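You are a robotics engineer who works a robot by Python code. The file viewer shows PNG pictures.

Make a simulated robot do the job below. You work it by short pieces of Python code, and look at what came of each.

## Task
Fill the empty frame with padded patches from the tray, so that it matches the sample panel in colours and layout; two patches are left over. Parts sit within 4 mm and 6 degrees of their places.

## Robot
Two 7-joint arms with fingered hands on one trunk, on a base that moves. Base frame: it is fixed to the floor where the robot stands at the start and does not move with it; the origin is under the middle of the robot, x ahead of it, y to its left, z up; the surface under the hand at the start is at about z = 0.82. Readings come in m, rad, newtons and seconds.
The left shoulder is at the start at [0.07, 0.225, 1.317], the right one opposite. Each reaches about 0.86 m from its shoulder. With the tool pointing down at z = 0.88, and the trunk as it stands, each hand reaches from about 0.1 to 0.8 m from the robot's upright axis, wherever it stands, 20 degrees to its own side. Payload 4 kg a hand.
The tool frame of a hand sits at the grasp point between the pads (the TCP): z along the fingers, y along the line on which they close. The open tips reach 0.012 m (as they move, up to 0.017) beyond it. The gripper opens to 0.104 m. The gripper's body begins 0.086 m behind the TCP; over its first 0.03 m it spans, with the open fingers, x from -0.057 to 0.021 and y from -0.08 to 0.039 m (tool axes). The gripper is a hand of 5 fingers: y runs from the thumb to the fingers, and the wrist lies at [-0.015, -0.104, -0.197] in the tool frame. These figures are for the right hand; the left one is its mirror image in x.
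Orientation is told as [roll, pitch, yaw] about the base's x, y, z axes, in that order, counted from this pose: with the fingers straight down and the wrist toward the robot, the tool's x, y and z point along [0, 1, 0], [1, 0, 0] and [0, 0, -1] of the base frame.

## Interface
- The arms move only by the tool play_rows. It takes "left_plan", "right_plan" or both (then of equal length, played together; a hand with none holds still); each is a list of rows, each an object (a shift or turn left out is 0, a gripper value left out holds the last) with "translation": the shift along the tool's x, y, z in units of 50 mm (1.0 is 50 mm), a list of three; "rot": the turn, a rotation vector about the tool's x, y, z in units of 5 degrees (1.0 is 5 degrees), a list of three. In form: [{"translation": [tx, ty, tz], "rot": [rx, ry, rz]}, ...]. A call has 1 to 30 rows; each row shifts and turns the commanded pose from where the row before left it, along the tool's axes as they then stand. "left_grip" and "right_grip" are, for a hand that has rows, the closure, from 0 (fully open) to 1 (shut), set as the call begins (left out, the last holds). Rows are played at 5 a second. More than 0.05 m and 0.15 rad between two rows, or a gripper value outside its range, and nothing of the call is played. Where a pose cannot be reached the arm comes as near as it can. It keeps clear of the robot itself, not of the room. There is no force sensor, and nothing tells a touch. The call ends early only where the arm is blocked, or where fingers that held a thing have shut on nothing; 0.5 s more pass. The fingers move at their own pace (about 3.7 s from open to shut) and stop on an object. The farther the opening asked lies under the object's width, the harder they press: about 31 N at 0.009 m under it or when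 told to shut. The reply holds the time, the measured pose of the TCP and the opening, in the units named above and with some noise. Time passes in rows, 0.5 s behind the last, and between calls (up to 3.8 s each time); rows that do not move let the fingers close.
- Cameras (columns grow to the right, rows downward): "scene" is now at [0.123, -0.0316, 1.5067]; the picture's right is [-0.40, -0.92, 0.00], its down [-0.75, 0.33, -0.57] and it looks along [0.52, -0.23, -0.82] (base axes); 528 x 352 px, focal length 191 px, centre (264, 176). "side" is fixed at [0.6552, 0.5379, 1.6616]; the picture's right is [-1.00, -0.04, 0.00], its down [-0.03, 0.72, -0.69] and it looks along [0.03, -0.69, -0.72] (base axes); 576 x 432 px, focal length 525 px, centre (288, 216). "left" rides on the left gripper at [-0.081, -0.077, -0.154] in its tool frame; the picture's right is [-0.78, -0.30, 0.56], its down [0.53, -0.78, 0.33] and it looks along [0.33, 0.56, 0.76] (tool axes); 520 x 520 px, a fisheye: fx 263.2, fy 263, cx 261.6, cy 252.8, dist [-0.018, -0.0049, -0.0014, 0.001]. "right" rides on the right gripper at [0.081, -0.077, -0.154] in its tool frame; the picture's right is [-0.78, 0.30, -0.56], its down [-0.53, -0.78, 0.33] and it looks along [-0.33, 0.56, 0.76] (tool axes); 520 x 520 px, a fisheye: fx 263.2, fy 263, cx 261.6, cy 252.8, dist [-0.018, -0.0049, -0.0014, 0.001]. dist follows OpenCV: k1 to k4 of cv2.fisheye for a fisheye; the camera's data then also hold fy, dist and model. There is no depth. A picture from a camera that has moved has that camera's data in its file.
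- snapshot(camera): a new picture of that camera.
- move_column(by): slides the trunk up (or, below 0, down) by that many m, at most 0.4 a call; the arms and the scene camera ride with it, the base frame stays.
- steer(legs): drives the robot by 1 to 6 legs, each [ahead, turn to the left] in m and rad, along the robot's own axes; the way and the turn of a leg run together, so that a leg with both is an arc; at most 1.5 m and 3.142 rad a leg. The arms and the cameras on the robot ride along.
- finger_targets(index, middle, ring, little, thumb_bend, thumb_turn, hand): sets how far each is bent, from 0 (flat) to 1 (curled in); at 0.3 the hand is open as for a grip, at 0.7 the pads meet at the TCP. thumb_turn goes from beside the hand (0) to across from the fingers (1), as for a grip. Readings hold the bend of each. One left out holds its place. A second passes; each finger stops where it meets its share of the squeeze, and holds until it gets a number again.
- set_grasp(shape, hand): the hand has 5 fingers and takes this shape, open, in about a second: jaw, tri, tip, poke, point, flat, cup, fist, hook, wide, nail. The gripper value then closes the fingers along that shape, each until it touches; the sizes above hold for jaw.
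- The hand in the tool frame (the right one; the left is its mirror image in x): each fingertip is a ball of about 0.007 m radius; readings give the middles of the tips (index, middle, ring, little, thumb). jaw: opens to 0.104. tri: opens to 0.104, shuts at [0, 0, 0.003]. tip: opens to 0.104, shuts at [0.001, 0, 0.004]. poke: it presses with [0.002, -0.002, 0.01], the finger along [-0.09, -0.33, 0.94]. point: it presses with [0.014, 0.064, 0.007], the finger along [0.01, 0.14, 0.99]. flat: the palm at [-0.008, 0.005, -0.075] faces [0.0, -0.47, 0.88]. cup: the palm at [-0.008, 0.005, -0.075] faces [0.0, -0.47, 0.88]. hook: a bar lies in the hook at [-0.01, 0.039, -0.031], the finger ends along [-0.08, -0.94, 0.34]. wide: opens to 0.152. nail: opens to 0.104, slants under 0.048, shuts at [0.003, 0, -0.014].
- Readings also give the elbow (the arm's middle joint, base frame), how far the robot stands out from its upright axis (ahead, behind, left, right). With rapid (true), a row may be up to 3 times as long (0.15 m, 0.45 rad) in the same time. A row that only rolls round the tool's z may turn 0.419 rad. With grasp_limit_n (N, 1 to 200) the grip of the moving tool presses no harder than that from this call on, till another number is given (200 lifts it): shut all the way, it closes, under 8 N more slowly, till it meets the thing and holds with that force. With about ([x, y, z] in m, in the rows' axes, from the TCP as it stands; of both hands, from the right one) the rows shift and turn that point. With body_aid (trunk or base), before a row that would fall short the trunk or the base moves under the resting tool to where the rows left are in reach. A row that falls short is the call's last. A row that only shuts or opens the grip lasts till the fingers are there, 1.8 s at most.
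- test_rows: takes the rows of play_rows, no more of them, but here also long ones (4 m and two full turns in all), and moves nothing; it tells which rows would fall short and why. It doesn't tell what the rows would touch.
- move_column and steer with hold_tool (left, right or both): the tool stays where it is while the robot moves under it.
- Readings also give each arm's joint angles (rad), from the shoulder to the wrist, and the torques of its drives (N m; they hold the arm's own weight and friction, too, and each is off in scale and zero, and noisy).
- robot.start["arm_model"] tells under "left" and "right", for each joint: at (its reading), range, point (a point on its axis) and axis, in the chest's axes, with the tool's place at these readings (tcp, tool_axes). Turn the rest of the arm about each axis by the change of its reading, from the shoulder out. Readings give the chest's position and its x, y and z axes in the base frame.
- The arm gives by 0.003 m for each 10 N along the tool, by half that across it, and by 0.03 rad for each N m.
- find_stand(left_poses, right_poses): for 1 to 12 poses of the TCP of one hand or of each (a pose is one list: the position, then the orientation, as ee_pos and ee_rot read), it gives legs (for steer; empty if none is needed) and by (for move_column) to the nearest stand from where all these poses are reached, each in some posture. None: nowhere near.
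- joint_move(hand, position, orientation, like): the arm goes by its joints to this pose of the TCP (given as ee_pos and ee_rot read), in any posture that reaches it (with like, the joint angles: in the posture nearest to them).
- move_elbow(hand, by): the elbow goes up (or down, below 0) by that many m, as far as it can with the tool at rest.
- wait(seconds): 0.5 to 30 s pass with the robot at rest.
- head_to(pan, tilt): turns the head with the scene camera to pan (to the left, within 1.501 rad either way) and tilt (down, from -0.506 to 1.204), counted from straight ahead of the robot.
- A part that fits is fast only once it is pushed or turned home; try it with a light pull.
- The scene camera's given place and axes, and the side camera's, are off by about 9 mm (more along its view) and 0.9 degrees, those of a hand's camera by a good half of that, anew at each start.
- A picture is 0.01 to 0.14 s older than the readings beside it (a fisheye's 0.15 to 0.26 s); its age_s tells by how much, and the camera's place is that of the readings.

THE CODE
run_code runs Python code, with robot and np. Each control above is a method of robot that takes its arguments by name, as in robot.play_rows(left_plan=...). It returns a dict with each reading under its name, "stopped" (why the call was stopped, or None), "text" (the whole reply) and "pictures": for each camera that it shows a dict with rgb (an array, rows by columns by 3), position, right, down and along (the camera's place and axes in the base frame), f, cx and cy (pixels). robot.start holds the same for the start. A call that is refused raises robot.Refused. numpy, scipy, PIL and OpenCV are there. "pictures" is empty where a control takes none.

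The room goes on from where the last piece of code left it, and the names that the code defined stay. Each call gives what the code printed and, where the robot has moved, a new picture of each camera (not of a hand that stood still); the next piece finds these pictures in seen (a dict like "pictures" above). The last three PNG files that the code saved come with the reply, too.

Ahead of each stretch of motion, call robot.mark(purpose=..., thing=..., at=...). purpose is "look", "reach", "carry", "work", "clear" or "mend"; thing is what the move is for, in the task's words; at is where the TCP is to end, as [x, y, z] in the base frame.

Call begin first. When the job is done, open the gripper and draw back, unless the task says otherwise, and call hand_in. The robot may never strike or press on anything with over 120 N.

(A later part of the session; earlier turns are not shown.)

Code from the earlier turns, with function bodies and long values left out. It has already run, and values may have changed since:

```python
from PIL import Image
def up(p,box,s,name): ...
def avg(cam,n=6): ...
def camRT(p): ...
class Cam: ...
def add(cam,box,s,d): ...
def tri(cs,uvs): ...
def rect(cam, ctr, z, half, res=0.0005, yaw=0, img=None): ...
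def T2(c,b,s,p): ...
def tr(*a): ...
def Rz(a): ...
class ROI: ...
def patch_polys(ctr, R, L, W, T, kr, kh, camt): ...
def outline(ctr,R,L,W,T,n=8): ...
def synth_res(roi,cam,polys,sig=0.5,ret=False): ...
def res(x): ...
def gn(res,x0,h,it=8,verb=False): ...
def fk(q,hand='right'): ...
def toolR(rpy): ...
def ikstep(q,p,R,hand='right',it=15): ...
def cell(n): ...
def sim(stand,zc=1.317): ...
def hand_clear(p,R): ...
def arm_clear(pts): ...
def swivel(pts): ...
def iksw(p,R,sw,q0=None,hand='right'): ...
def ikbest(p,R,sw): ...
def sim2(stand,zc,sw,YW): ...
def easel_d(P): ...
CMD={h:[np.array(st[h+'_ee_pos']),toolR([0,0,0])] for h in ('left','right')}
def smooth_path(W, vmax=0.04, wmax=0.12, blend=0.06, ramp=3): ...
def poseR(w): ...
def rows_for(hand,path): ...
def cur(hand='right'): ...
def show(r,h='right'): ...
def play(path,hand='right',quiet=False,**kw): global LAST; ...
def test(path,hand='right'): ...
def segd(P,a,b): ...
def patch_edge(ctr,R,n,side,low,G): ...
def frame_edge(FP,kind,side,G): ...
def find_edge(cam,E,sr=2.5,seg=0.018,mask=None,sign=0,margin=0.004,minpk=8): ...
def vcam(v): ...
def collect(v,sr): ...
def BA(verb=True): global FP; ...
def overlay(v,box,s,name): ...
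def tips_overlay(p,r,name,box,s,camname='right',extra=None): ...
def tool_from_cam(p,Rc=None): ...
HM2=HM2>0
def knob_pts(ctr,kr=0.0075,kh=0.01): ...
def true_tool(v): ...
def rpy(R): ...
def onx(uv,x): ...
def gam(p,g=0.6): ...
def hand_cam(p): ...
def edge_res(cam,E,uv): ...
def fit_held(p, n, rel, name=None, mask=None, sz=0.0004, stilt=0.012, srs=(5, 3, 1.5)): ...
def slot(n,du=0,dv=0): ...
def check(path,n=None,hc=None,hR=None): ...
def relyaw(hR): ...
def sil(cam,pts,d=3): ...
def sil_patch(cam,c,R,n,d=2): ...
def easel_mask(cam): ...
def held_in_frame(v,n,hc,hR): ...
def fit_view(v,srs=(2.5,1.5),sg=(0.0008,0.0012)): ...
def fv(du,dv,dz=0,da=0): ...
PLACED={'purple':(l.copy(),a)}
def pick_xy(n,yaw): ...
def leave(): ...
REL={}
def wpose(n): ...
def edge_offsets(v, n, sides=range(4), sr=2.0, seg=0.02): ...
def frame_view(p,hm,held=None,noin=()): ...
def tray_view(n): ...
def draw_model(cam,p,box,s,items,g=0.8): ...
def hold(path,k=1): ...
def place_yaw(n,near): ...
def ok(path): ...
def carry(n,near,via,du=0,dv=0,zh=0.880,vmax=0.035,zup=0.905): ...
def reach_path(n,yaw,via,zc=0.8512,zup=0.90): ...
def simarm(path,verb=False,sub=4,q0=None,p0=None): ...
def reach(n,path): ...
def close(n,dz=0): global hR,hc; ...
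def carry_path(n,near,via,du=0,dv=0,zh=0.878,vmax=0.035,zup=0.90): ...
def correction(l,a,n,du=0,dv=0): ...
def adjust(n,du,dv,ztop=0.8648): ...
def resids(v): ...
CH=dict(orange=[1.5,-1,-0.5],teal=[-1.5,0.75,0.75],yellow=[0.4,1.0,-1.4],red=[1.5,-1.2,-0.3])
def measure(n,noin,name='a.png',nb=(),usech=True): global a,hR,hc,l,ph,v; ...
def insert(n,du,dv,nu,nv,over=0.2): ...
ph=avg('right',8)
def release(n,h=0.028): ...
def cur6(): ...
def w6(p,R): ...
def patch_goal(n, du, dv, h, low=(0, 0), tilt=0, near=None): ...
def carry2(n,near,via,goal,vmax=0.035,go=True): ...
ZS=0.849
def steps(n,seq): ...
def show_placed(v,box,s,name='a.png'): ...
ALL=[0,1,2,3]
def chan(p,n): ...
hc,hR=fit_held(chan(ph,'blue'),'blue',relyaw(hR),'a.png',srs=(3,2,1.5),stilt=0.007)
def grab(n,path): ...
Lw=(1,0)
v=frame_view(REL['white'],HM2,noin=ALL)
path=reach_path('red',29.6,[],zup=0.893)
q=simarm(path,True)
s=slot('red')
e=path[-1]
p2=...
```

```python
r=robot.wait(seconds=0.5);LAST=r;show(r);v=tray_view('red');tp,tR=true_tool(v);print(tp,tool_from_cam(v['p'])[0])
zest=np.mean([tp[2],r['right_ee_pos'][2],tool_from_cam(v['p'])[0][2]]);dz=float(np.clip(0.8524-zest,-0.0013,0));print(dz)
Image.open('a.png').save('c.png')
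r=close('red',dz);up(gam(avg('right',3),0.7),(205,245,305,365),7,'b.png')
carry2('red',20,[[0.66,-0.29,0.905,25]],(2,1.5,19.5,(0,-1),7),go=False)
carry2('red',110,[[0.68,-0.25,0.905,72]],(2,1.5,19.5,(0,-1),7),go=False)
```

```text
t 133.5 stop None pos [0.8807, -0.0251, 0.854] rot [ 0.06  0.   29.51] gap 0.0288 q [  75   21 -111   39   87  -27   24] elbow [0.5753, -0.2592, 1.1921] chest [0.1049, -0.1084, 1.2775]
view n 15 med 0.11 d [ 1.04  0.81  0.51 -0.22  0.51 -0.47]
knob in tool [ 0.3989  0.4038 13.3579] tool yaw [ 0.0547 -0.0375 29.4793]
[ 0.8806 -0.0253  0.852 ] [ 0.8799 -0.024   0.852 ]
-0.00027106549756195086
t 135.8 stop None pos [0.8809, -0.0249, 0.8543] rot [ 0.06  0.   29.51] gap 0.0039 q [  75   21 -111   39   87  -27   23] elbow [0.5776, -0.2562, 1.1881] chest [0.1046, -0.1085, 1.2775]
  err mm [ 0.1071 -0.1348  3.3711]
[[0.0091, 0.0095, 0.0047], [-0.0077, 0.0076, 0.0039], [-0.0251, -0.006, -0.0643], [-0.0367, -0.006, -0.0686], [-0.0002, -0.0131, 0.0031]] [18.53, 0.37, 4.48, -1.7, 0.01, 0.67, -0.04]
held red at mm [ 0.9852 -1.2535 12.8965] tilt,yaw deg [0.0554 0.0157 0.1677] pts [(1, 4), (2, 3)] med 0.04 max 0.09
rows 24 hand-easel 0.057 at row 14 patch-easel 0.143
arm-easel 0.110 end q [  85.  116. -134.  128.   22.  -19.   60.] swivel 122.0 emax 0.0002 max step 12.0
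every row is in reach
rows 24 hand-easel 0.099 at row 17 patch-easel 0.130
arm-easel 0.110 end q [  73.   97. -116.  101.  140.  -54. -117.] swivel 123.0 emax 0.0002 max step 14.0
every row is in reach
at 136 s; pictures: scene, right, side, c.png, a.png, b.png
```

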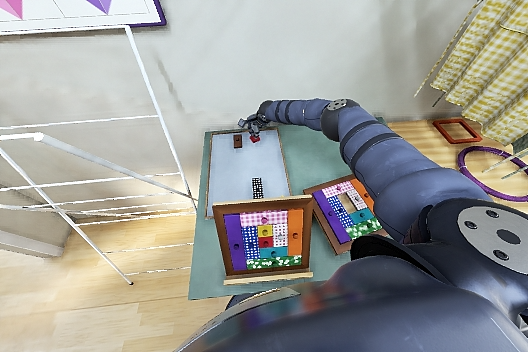

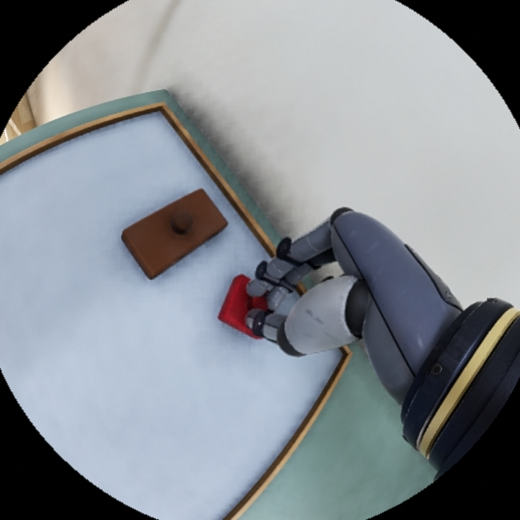

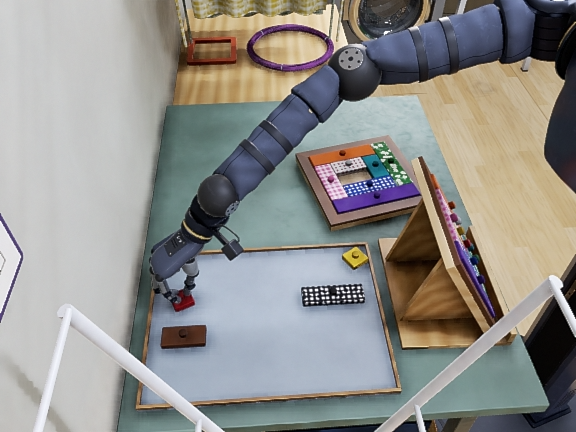

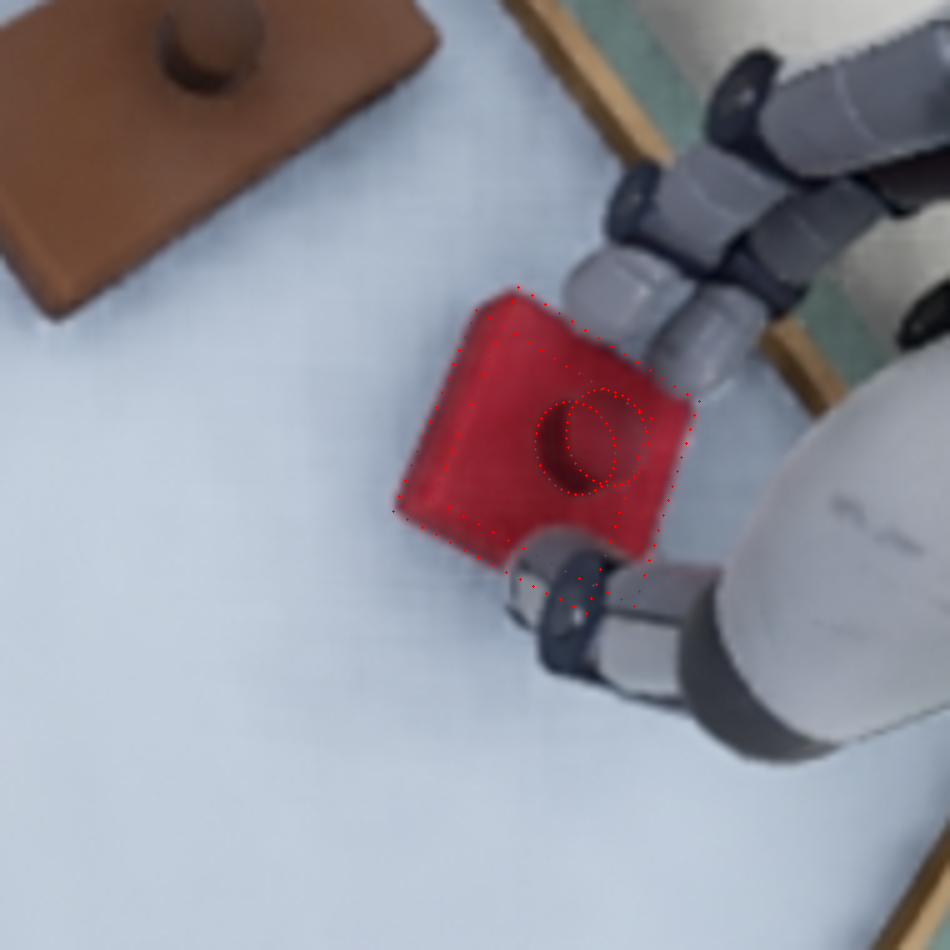

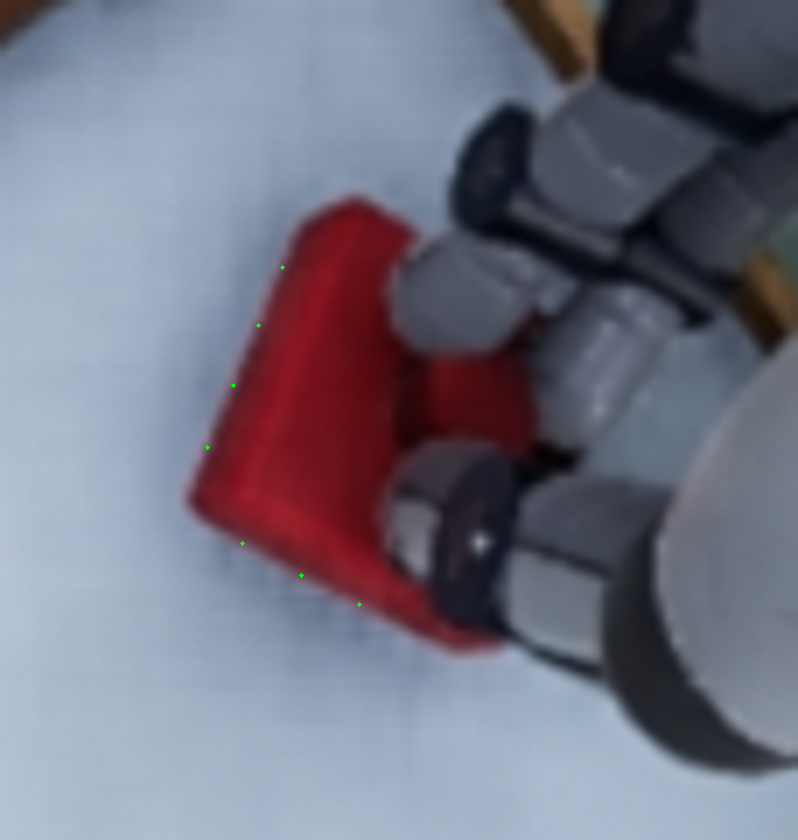

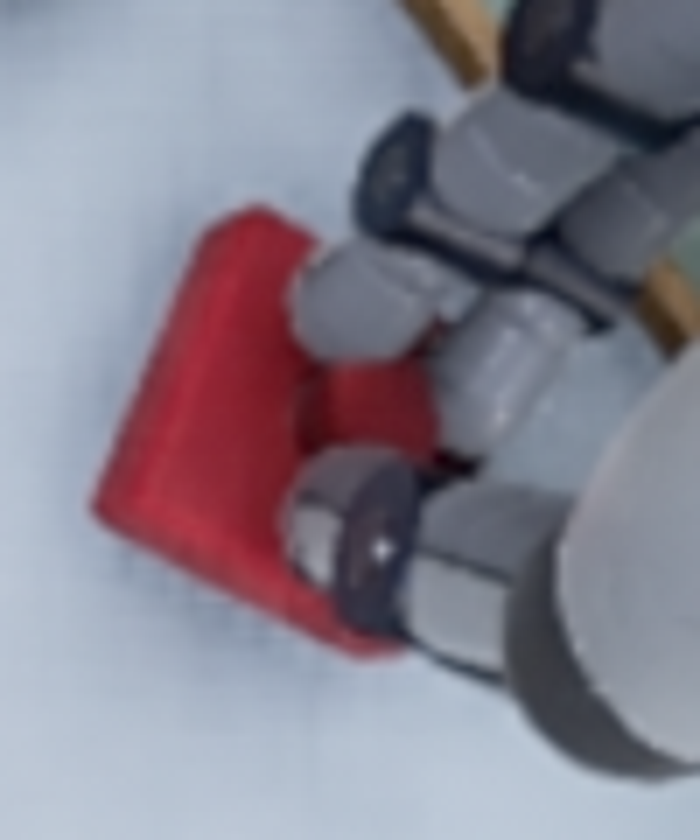

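```python
r=carry2('red',20,[[0.66,-0.29,0.905,25]],(2.5,1.5,19.0,(0,-1),7))
KN=np.array([0.0007,-0.0012,0.0129]);measure('red',ALL,nb=['teal','blue'],usech=False);show_placed(v,(100,170,360,470),4,'b.png')
```

```text
rows 24 hand-easel 0.057 at row 14 patch-easel 0.143
arm-easel 0.110 end q [  85.  116. -134.  127.   22.  -19.   60.] swivel 122.0 emax 0.0002 max step 12.0
every row is in reach
t 140.7 stop None pos [0.5209, -0.3848, 0.8807] rot [ 6.7   0.06 19.48] gap 0.005 q [  85  116 -134  128   21  -19   61] elbow [0.262, -0.6148, 1.2785] chest [0.1046, -0.1092, 1.278]
  err mm [-1.8989  0.5775  0.1193]
[-0.73, 0.19, 5.65, 2.8, -0.05, 0.52, -0.02] [[0.0091, 0.0095, 0.0047], [-0.0085, 0.0077, 0.0042], [-0.0253, -0.0038, -0.0655], [-0.0366, -0.0052, -0.0695], [0.0008, -0.0119, 0.0036]]
held red at mm [ 1.8527 -1.2998 12.9668] tilt,yaw deg [ 0.0945  0.0421 -1.3706] pts [(1, 4), (2, 3)] med 0.07 max 0.22
view n 43 med 0.04 d [ 0.08  0.69 -0.26  0.32 -0.19 -0.38]
  teal side 2 [[-49.2, -58.8], [-33.6, -58.9]]
  teal side 3 [[-21.4, -44.9], [-21.6, -27.2], [-21.6, -9.6], [-21.9, 8.1]]
  blue side 0 [[61.9, 32.6], [59.6, 48.3]]
  blue side 3 [[-46.3, 20.9], [-28.0, 20.9], [-9.7, 20.8], [8.6, 20.9], [27.0, 21.0], [45.3, 20.8]]
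red in frame u,v mm [1.08 0.66] off slot [1.08 0.66] top z 0.8686 yaw -1.48 up [ 0.02 -6.86]
at 141 s; pictures: scene, right, side, a.png, b.png
```

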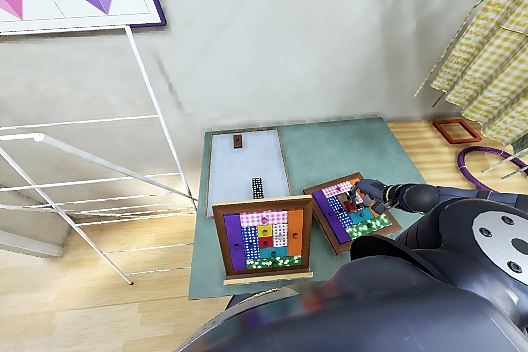

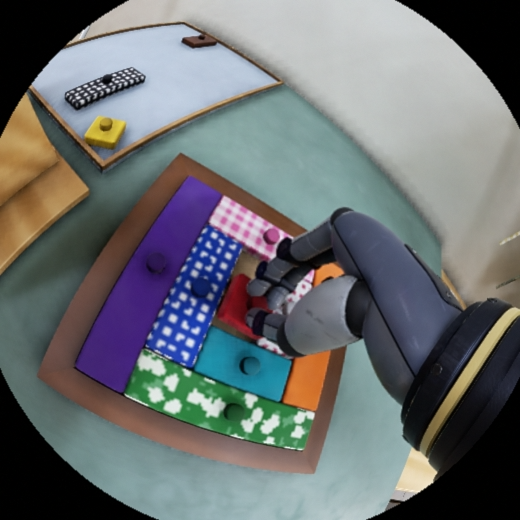

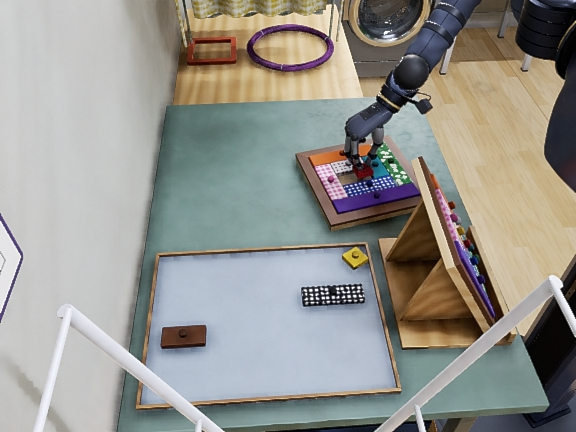

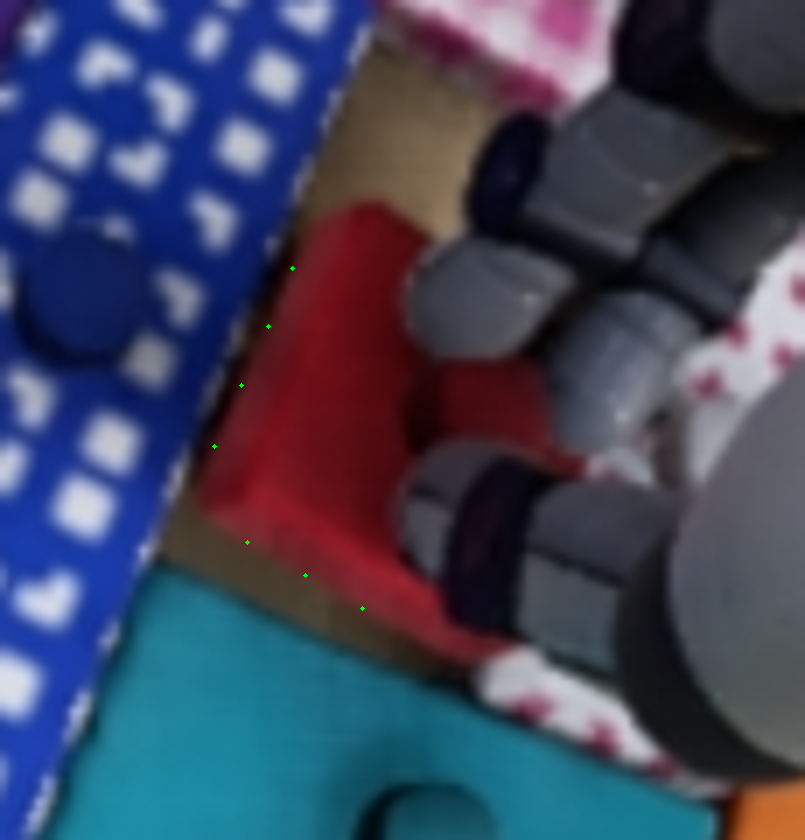

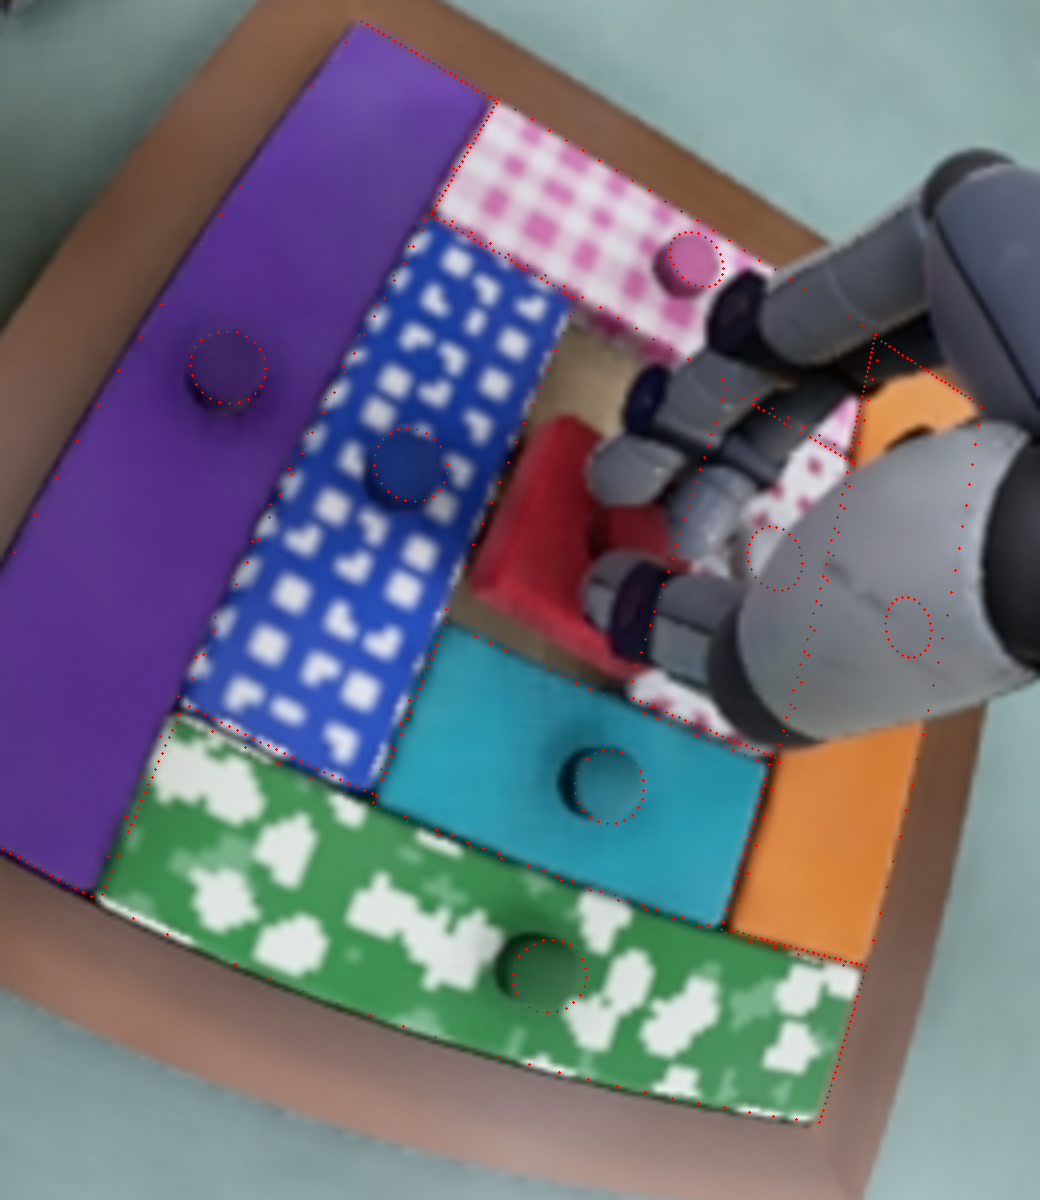

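```python
hc,hR=fit_held(chan(ph,'red'),'red',relyaw(hR),srs=(2,1.5));l,a=held_in_frame(v,'red',hc,hR)
assert abs(hc[0]-0.0012)<0.001
Lw=(0,-1)
r=steps('red',[(1.5,1.8,16.5,Lw,7),(1.5,1.8,12.5,Lw,7),(1.5,-0.9,12.2,Lw,7),(1.5,-0.8,9,Lw,5),(1.5,-0.8,4.5,Lw,1.5),(-1.6,-0.5,2.8,Lw,0),(-2.1,-0.4,1.4,Lw,0),(-2.0,-0.4,0,Lw,0),(-2.0,-0.4,0,Lw,0),(-2.0,-0.4,0,Lw,0)])
measure('red',ALL,usech=False);PLACED['red']=(np.array([-0.0017,-0.0003,ZS]),0.0);show_placed(v,(150,210,330,410),6,'b.png')
```

```text
held red at mm [ 1.9742 -1.3102 12.9735] tilt,yaw deg [ 0.0798  0.0272 -0.3889] pts [(1, 4), (2, 3)] med 0.06 max 0.23
red in frame u,v mm [1.07 0.78] off slot [1.07 0.78] top z 0.8686 yaw -1.87 up [ 0.01 -6.84]
t 142.8 stop None pos [0.5198, -0.3851, 0.8624] rot [ 0.    0.06 21.66] gap 0.005 q [  94  116 -145  128   10  -26   62] elbow [0.265, -0.6152, 1.2524] chest [0.1044, -0.109, 1.2781]
  err mm [-0.0365  0.9254  1.1161]
[-1.24, -0.62, 4.28, 2.96, 0.01, 0.27, -0.02] [[0.0091, 0.0095, 0.0047], [-0.0085, 0.0077, 0.0042], [-0.0253, -0.0038, -0.0655], [-0.0366, -0.0052, -0.0695], [0.0008, -0.0119, 0.0036]]
held red at mm [-0.5258  0.9626 12.7767] tilt,yaw deg [ 0.0065  0.008  -1.0845] pts [(1, 4), (2, 3)] med 0.1 max 0.17
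view n 43 med 0.04 d [ 0.38  1.48 -0.05 -0.82  0.16 -0.68]
red in frame u,v mm [ 1.02 -1.83] off slot [ 1.02 -1.83] top z 0.8494 yaw -0.78 up [ 0.08 -0.12]
at 143 s; pictures: scene, right, side, a.png, b.png
```

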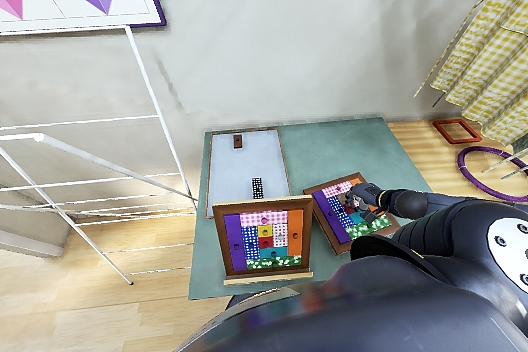

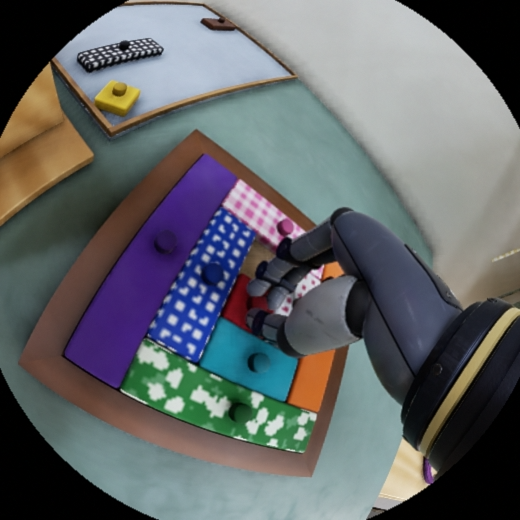

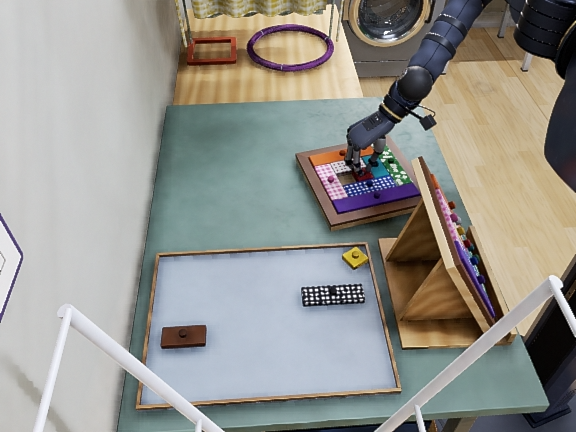

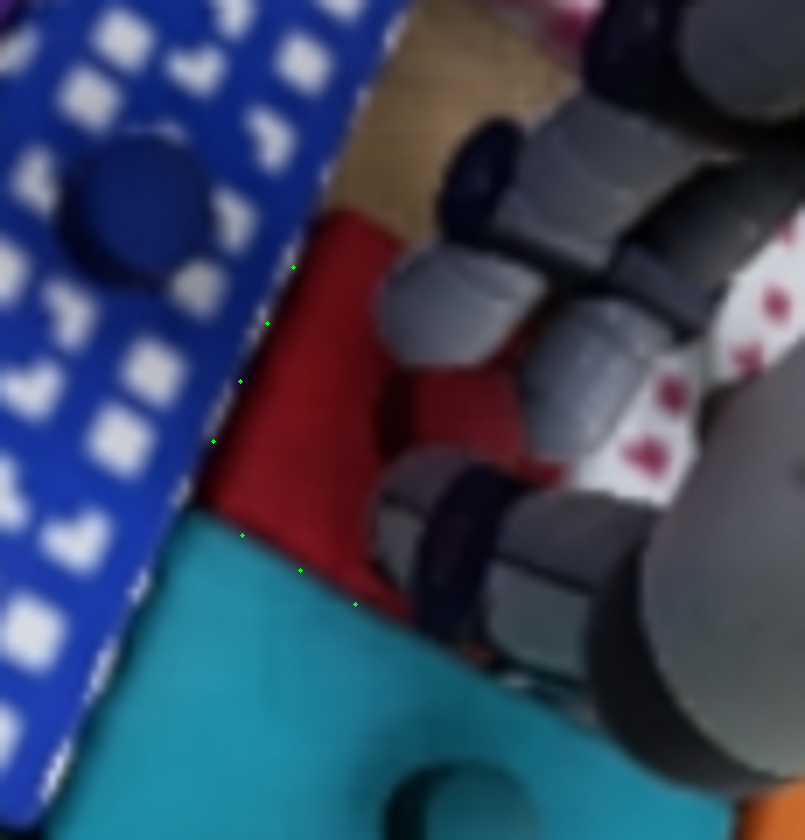

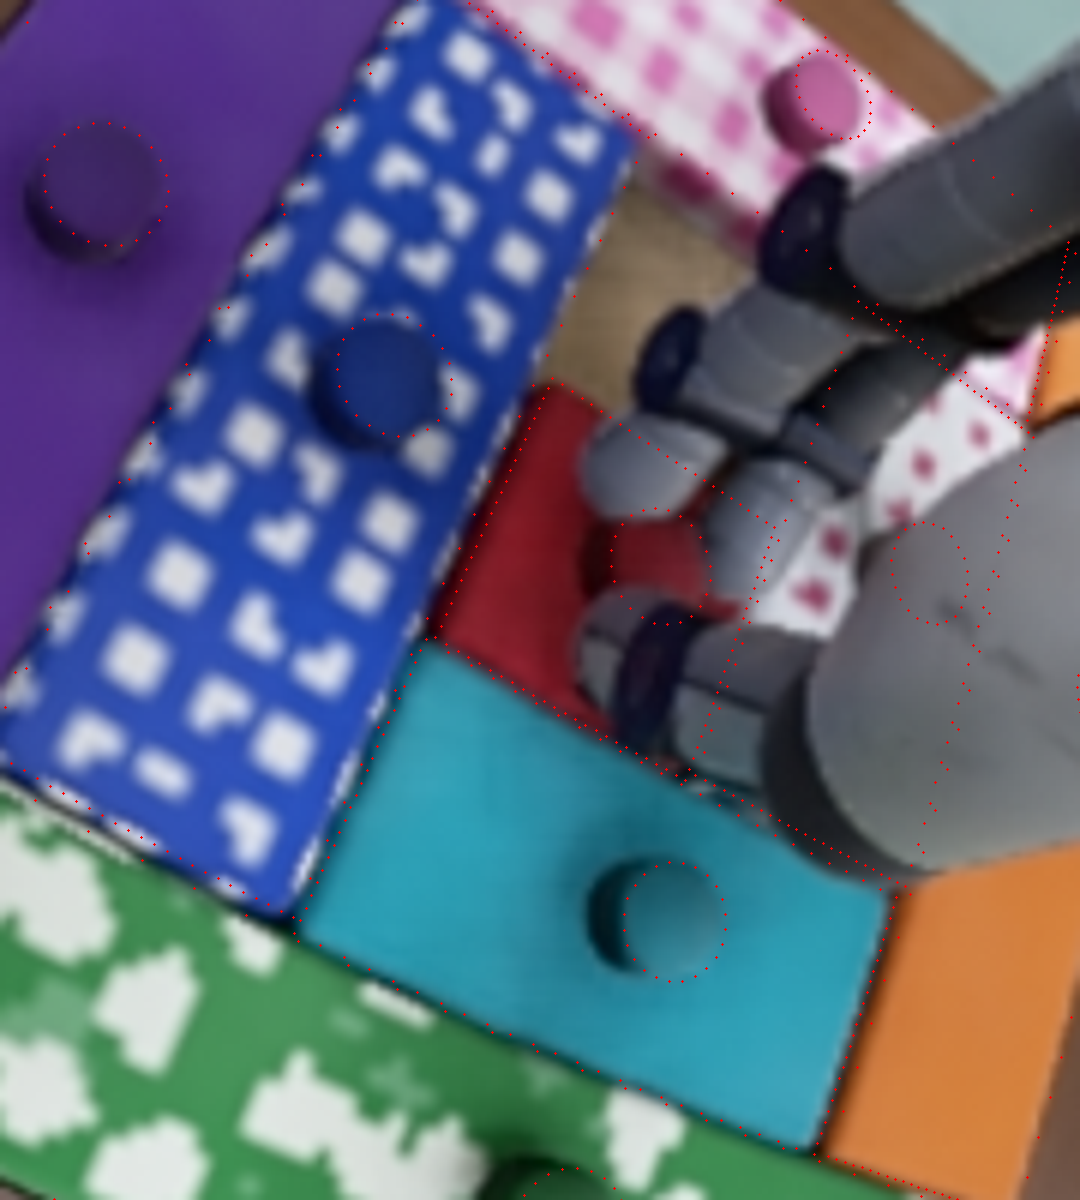

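```python
release('red');v=frame_view(REL['red'],HM2,noin=ALL);edge_offsets(v,'red',seg=0.008);show_placed(v,(150,200,320,390),6,'b.png')
for yaw in (115,122,128):
    path=reach_path('yellow',yaw,[[0.57,-0.28,0.893,85]],zup=0.89);check(path);q=simarm(path,yaw==122);ok(path)
```

```text
t 144.4 stop None pos [0.5186, -0.3841, 0.8932] rot [ 0.06  0.17 21.54] gap 0.0291 q [  85  117 -133  133   17  -27   58] elbow [0.2555, -0.6146, 1.2772] chest [0.1045, -0.1091, 1.278]
  err mm [-1.2365  1.9254  0.9161]
view n 41 med 0.04 d [-2.12  1.31  3.12 -0.61 -0.72  1.11]
  red side 0 [[18.5, -11.5], [18.5, -3.7], [18.6, 4.1], [18.7, 11.9]]
rows 19 hand-easel 0.023 at row 14
arm-easel 0.080 end q [ 43.  62. -74. 106.  96. -49. -63.] swivel 90.0 emax 0.0002 max step 28.0
every row is in reach
rows 20 hand-easel 0.021 at row 19
[ 0.521 -0.383  0.892  0.402] [  85.  116. -133.  132.   17.  -26.   58.] 119.0 [ 0.26  -0.617  1.277] 0.174
[ 0.524 -0.377  0.892  0.47 ] [  82.  114. -131.  131.   19.  -24.   55.] 120.0 [ 0.272 -0.617  1.282] 0.173
[ 0.529 -0.367  0.892  0.577] [  77.  111. -126.  130.   22.  -20.   50.] 122.0 [ 0.292 -0.615  1.289] 0.172
[ 0.534 -0.355  0.892  0.696] [  70.  107. -119.  128.   28.  -16.   43.] 124.0 [ 0.315 -0.612  1.296] 0.171
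[ 0.54  -0.344  0.893  0.815] [  60.  104. -109.  127.   36.  -13.   33.] 126.0 [ 0.338 -0.607  1.303] 0.169
[ 0.545 -0.333  0.893  0.933] [ 46. 101. -95. 125.  52. -10.  15.] 127.0 [ 0.36  -0.6    1.309] 0.168
[ 0.55  -0.321  0.893  1.052] [ 32.  99. -80. 123.  78. -10. -13.] 127.0 [ 0.378 -0.594  1.31 ] 0.165
[ 0.556 -0.31   0.893  1.171] [ 32.  97. -77. 121.  98. -14. -37.] 123.0 [ 0.385 -0.591  1.299] 0.163
[ 0.561 -0.298  0.893  1.29 ] [ 34.  94. -76. 118. 105. -20. -48.] 119.0 [ 0.393 -0.589  1.286] 0.159
[ 0.564 -0.283  0.893  1.409] [ 35.  91. -74. 117. 108. -26. -55.] 115.0 [ 0.403 -0.584  1.272] 0.153
[ 0.564 -0.265  0.893  1.528] [ 37.  88. -73. 115. 108. -31. -58.] 111.0 [ 0.414 -0.578  1.256] 0.145
[ 0.563 -0.244  0.892  1.647] [ 38.  84. -72. 114. 106. -37. -60.] 106.0 [ 0.427 -0.569  1.238] 0.133
[ 0.559 -0.22   0.892  1.766] [ 40.  79. -71. 113. 104. -42. -62.] 101.0 [ 0.442 -0.556  1.22 ] 0.12
[ 0.554 -0.194  0.891  1.885] [ 42.  74. -71. 112. 102. -47. -63.] 97.0 [ 0.457 -0.54   1.201] 0.108
[ 0.55  -0.169  0.889  2.003] [ 44.  68. -71. 110. 101. -52. -65.] 92.0 [ 0.473 -0.52   1.184] 0.1
[ 0.546 -0.148  0.883  2.103] [ 46.  64. -72. 108. 100. -56. -67.] 89.0 [ 0.487 -0.5    1.169] 0.093
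[ 0.545 -0.142  0.867  2.129] [ 45.  61. -73. 106.  99. -55. -69.] 89.0 [ 0.49  -0.491  1.159] 0.088
[ 0.545 -0.142  0.86   2.129] [ 45.  61. -73. 105.  99. -55. -70.] 89.0 [ 0.489 -0.49   1.156] 0.088
[ 0.545 -0.142  0.854  2.129] [ 44.  60. -73. 104.  99. -54. -70.] 89.0 [ 0.489 -0.489  1.153] 0.087
[ 0.545 -0.142  0.851  2.129] [ 44.  60. -73. 104.  99. -54. -71.] 89.0 [ 0.489 -0.488  1.152] 0.087
arm-easel 0.087 end q [ 44.  60. -73. 104.  99. -54. -71.] swivel 89.0 emax 0.0002 max step 28.0
every row is in reach
rows 21 hand-easel 0.017 at row 20
arm-easel 0.090 end q [ 45.  59. -74. 102. 100. -59. -76.] swivel 88.0 emax 0.0002 max step 28.0
every row is in reach
at 144 s; pictures: scene, right, side, b.png
```

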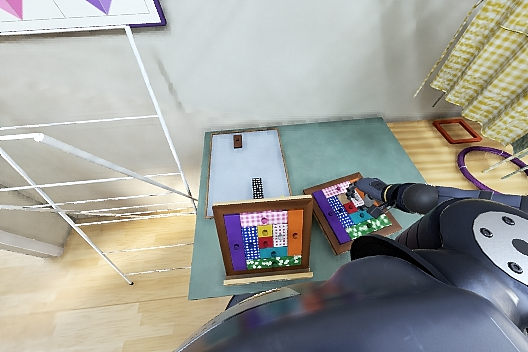

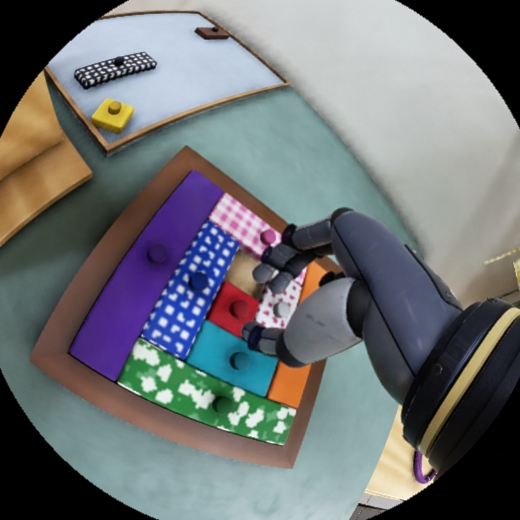

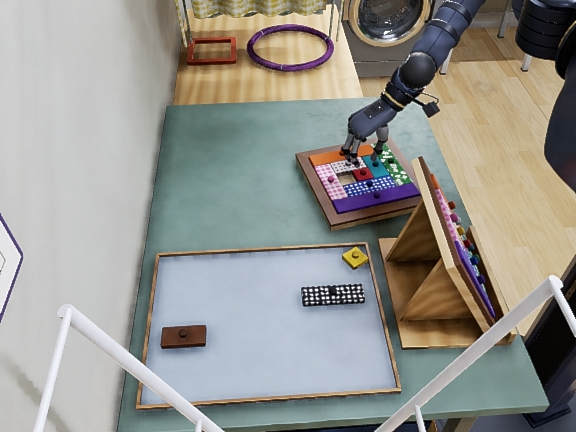

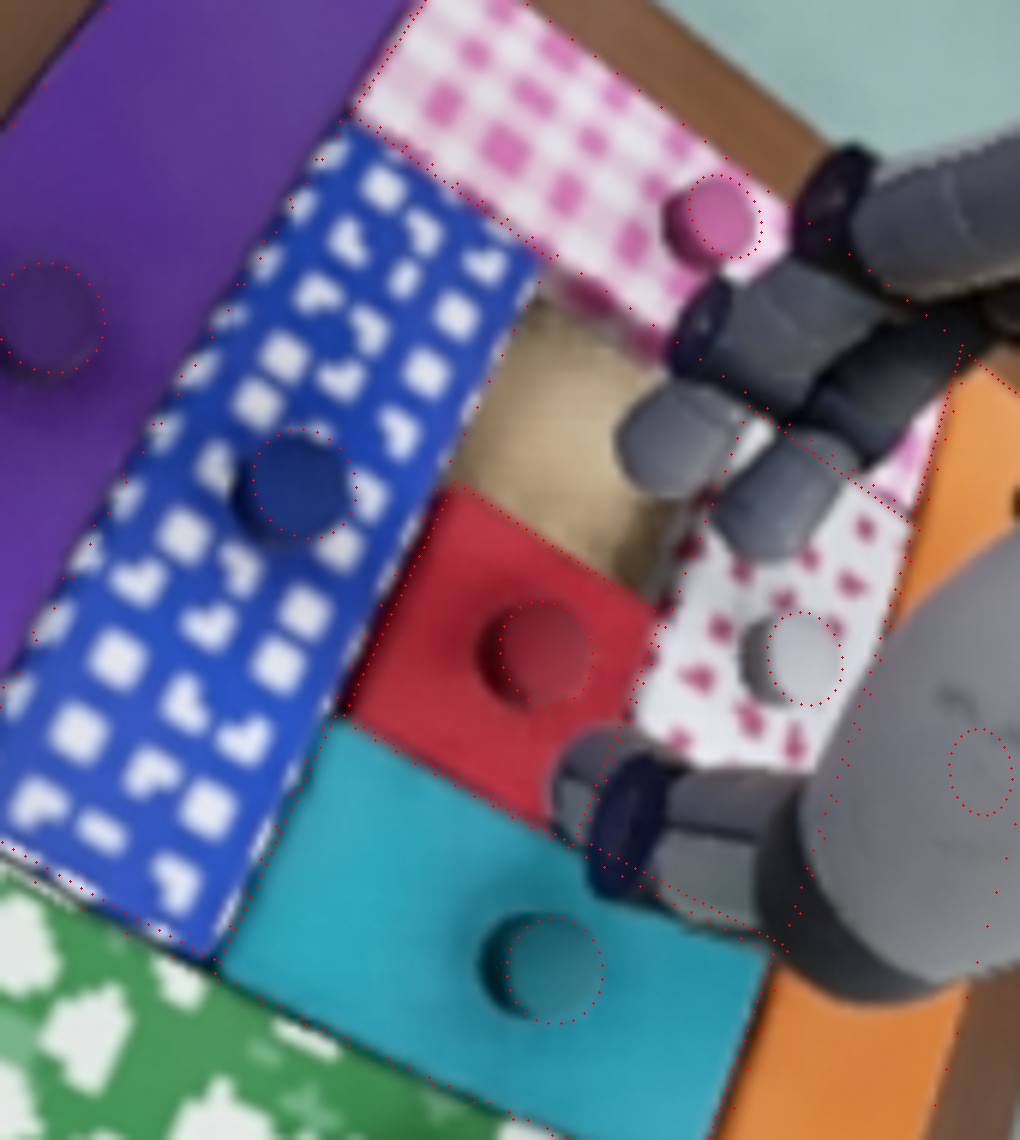

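```python
PLACED['red']=(np.array([-0.0012,0.0001,ZS]),0.0)
for via in ([[0.585,-0.29,0.888,58],[0.575,-0.19,0.888,102]],[[0.575,-0.29,0.888,66],[0.57,-0.19,0.888,104]],[[0.59,-0.265,0.888,72]]):
    path=reach_path('yellow',120,via,zup=0.885);check(path);q=simarm(path);ok(path)
```

```text
rows 20 hand-easel 0.023 at row 19
arm-easel 0.088 end q [  65.   61. -100.  104.  108.  -42.  -72.] swivel 103.0 emax 0.0002 max step 18.0
every row is in reach
rows 20 hand-easel 0.023 at row 19
arm-easel 0.087 end q [ 57.  62. -91. 104. 104. -46. -71.] swivel 98.0 emax 0.0001 max step 21.0
every row is in reach
rows 20 hand-easel 0.023 at row 19
arm-easel 0.087 end q [ 61.  62. -96. 104. 106. -44. -71.] swivel 100.0 emax 0.0001 max step 20.0
every row is in reach
at 144 s; pictures: scene, side
```

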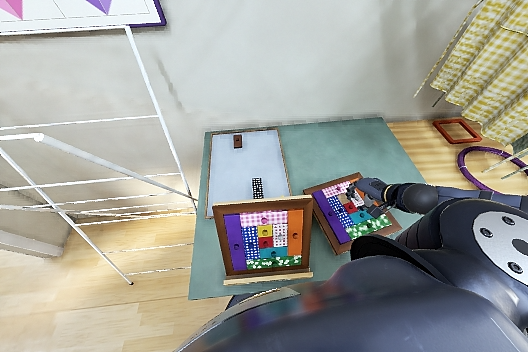

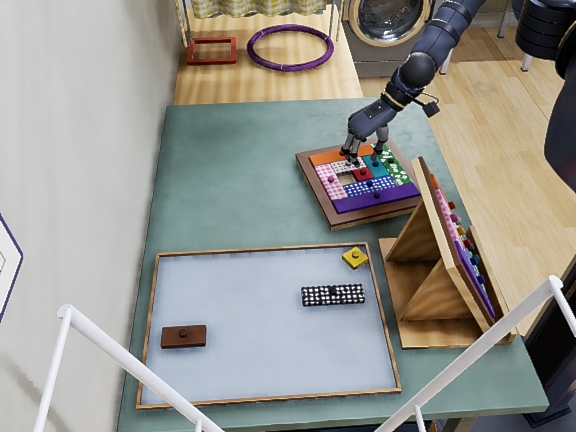

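```python
path=reach_path('yellow',120,[[0.585,-0.29,0.888,58],[0.575,-0.19,0.888,102]],zup=0.885);check(path)
KN=np.array([0.0,-0.0005,0.0128])
r=grab('yellow',path)
carry2('yellow',102,[[0.575,-0.24,0.905,112]],(1.0,-1.0,19.5,(-1,1),8),go=False)
```

```text
rows 20 hand-easel 0.023 at row 19
every row is in reach
t 148.9 stop None pos [0.5441, -0.141, 0.8523] rot [ -0.06  -0.06 119.75] gap 0.0291 q [ 63  62 -98 105 107 -43 -71] elbow [0.5138, -0.4824, 1.1978] chest [0.1038, -0.1089, 1.2777]
  err mm [-0.8666  0.7865  1.1   ]
[10.31, 3.53, 6.78, 2.32, 0.58, 0.37, -0.06]
t 151.2 stop None pos [0.5441, -0.141, 0.8523] rot [ -0.06  -0.06 119.75] gap 0.0129 q [ 63  62 -98 105 107 -43 -71] elbow [0.5138, -0.4824, 1.1978] chest [0.1037, -0.1088, 1.2777]
  err mm [-0.8666  0.7865  1.1   ]
[[0.0091, 0.008, 0.0042], [-0.0092, 0.014, 0.0031], [-0.0246, -0.0059, -0.063], [-0.0367, -0.0053, -0.068], [0.0002, -0.0124, 0.0015]] [10.67, 3.62, 6.73, 2.31, 0.6, 0.31, -0.04]
held yellow at mm [ 0.0377  0.2392 12.7854] tilt,yaw deg [ 0.0173  0.0067 -1.7432] pts [(3, 2)] med 0.02 max 0.03
rows 16 hand-easel 0.024 at row 0 patch-easel 0.028
arm-easel 0.088 end q [  61.   97. -101.  110.  121.  -39.  -97.] swivel 120.0 emax 0.0001 max step 5.0
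every row is in reach
at 151 s; pictures: scene, right, side, c.png, a.png, b.png
```

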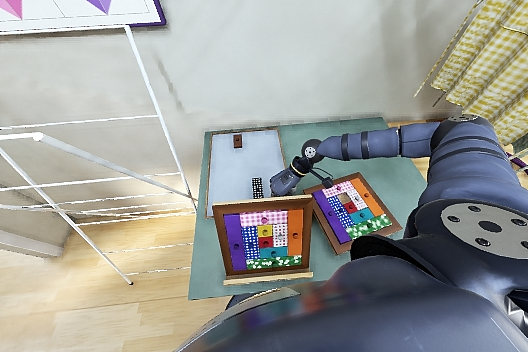

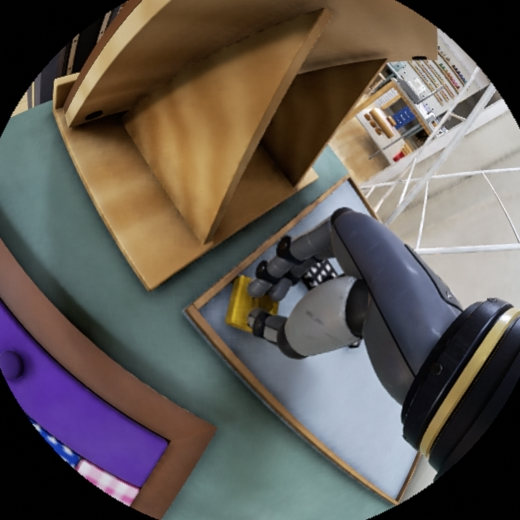

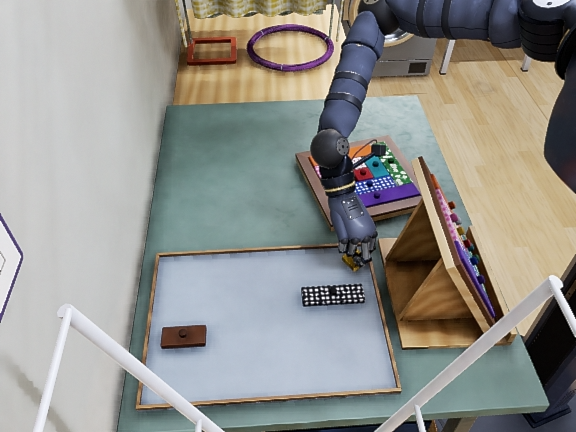

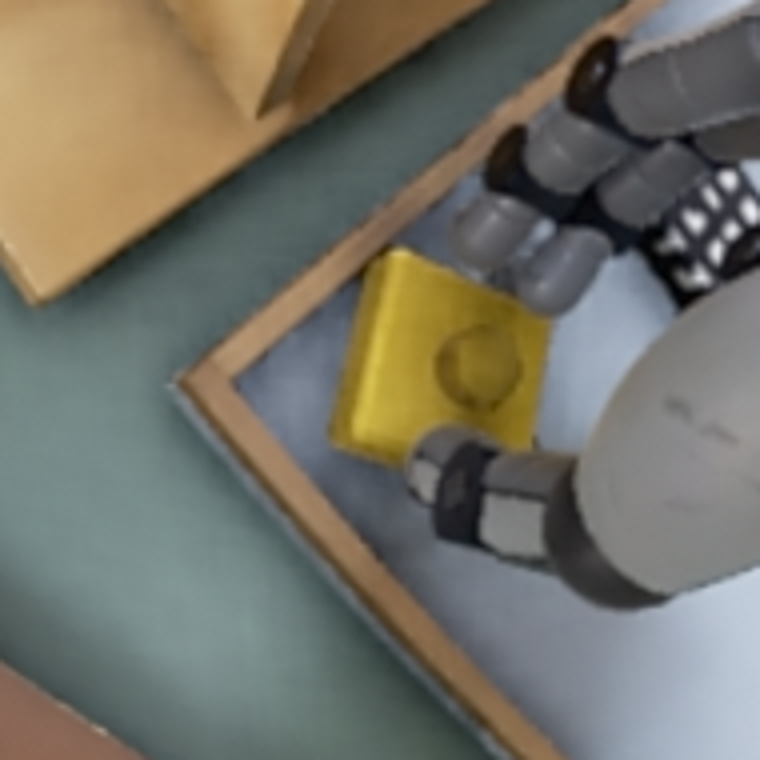

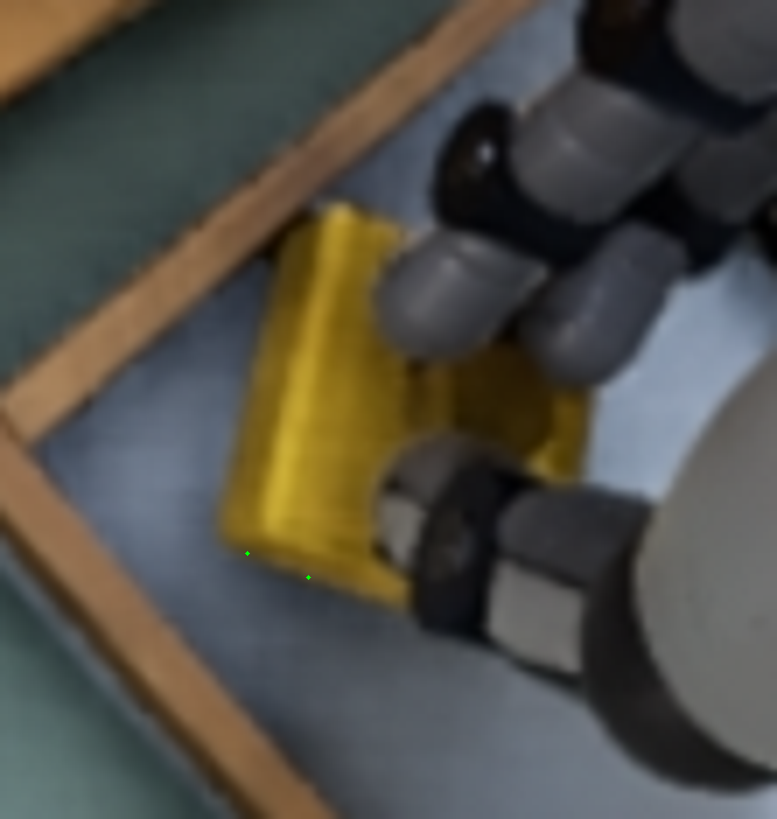

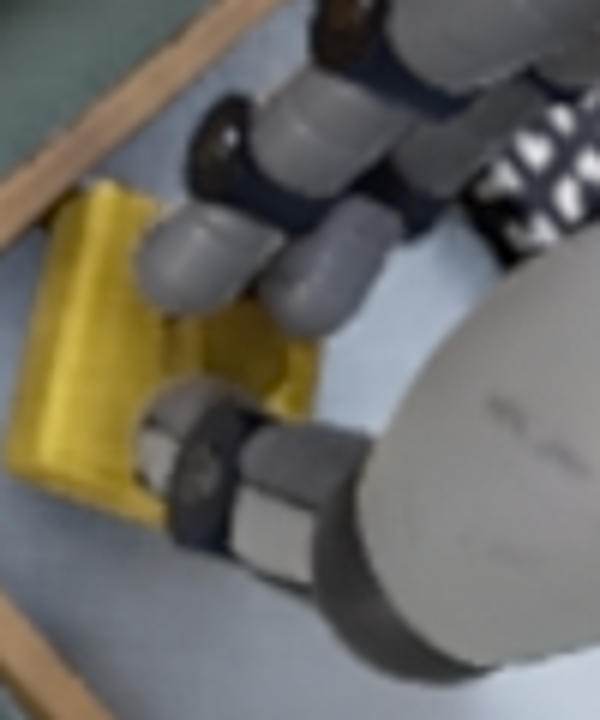

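```python
print(CMD, KN)
p=avg('right',4)
up(p,(160,140,400,380),4,'y0.png')
```

```text
{'left': [array([-0.03,  0.39,  0.89]), array([[-0.3429,  0.9394,  0.    ],
       [ 0.9394,  0.3429,  0.    ],
       [ 0.    ,  0.    , -1.    ]])], 'right': [array([ 0.545 , -0.1418,  0.8512]), array([[-0.866, -0.5  ,  0.   ],
       [-0.5  ,  0.866,  0.   ],
       [ 0.   ,  0.   , -1.   ]])]} [ 0.     -0.0005  0.0128]
at 151 s; pictures: y0.png
```

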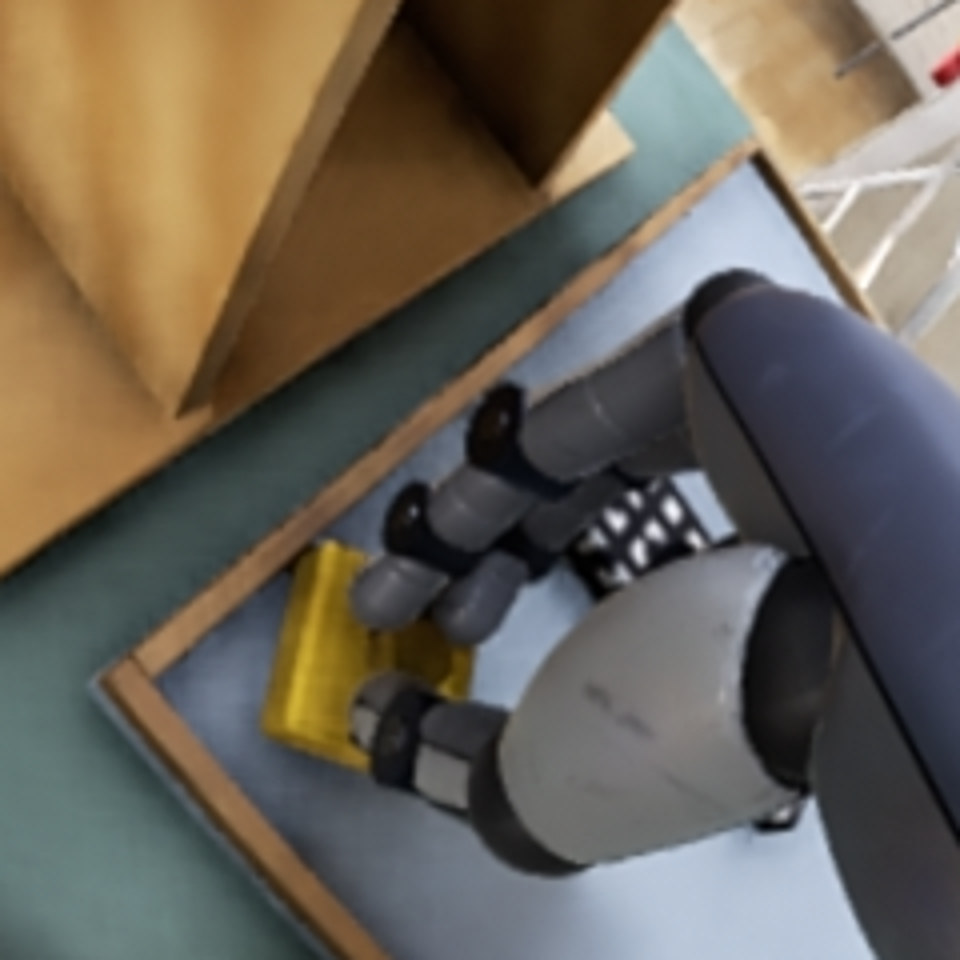

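```python
p=avg('right',10)
up(p,(215,260,300,345),11,'y0.png')
print(hc,hR,relyaw(hR),CH)
print({k:v for k,v in LAST.items() if k.startswith('right')})
s_=avg('side',6); up(s_,(250,100,450,250),5,'y1.png')
```

```text
[0.     0.0002 0.0128] [[-0.9935  0.114  -0.0002]
 [ 0.114   0.9935 -0.0003]
 [ 0.0001 -0.0003 -1.    ]] -1.456521589374638 {'orange': [1.5, -1, -0.5], 'teal': [-1.5, 0.75, 0.75], 'yellow': [0.4, 1.0, -1.4], 'red': [1.5, -1.2, -0.3], 'blue': None}
{'right_ee_pos': [0.5441, -0.141, 0.8523], 'right_ee_rot': [-0.001, -0.001, 2.09], 'right_finger_gap': 0.0129, 'right_shape': 'tri', 'right_bend': [0.69, 0.65, 1.0, 1.0, 0.65, 1.0], 'right_fingertips': [[0.0091, 0.008, 0.0042], [-0.0092, 0.014, 0.0031], [-0.0246, -0.0059, -0.063], [-0.0367, -0.0053, -0.068], [0.0002, -0.0124, 0.0015]], 'right_joint angles': [1.094, 1.077, -1.709, 1.831, 1.868, -0.75, -1.244], 'right_joint torques': [10.67, 3.62, 6.73, 2.31, 0.6, 0.31, -0.04], 'right_elbow': [0.5138, -0.4824, 1.1978], "right joints allow a turn about the tool's z of": [0.349, -2.967]}
at 151 s; pictures: y0.png, y1.png
```

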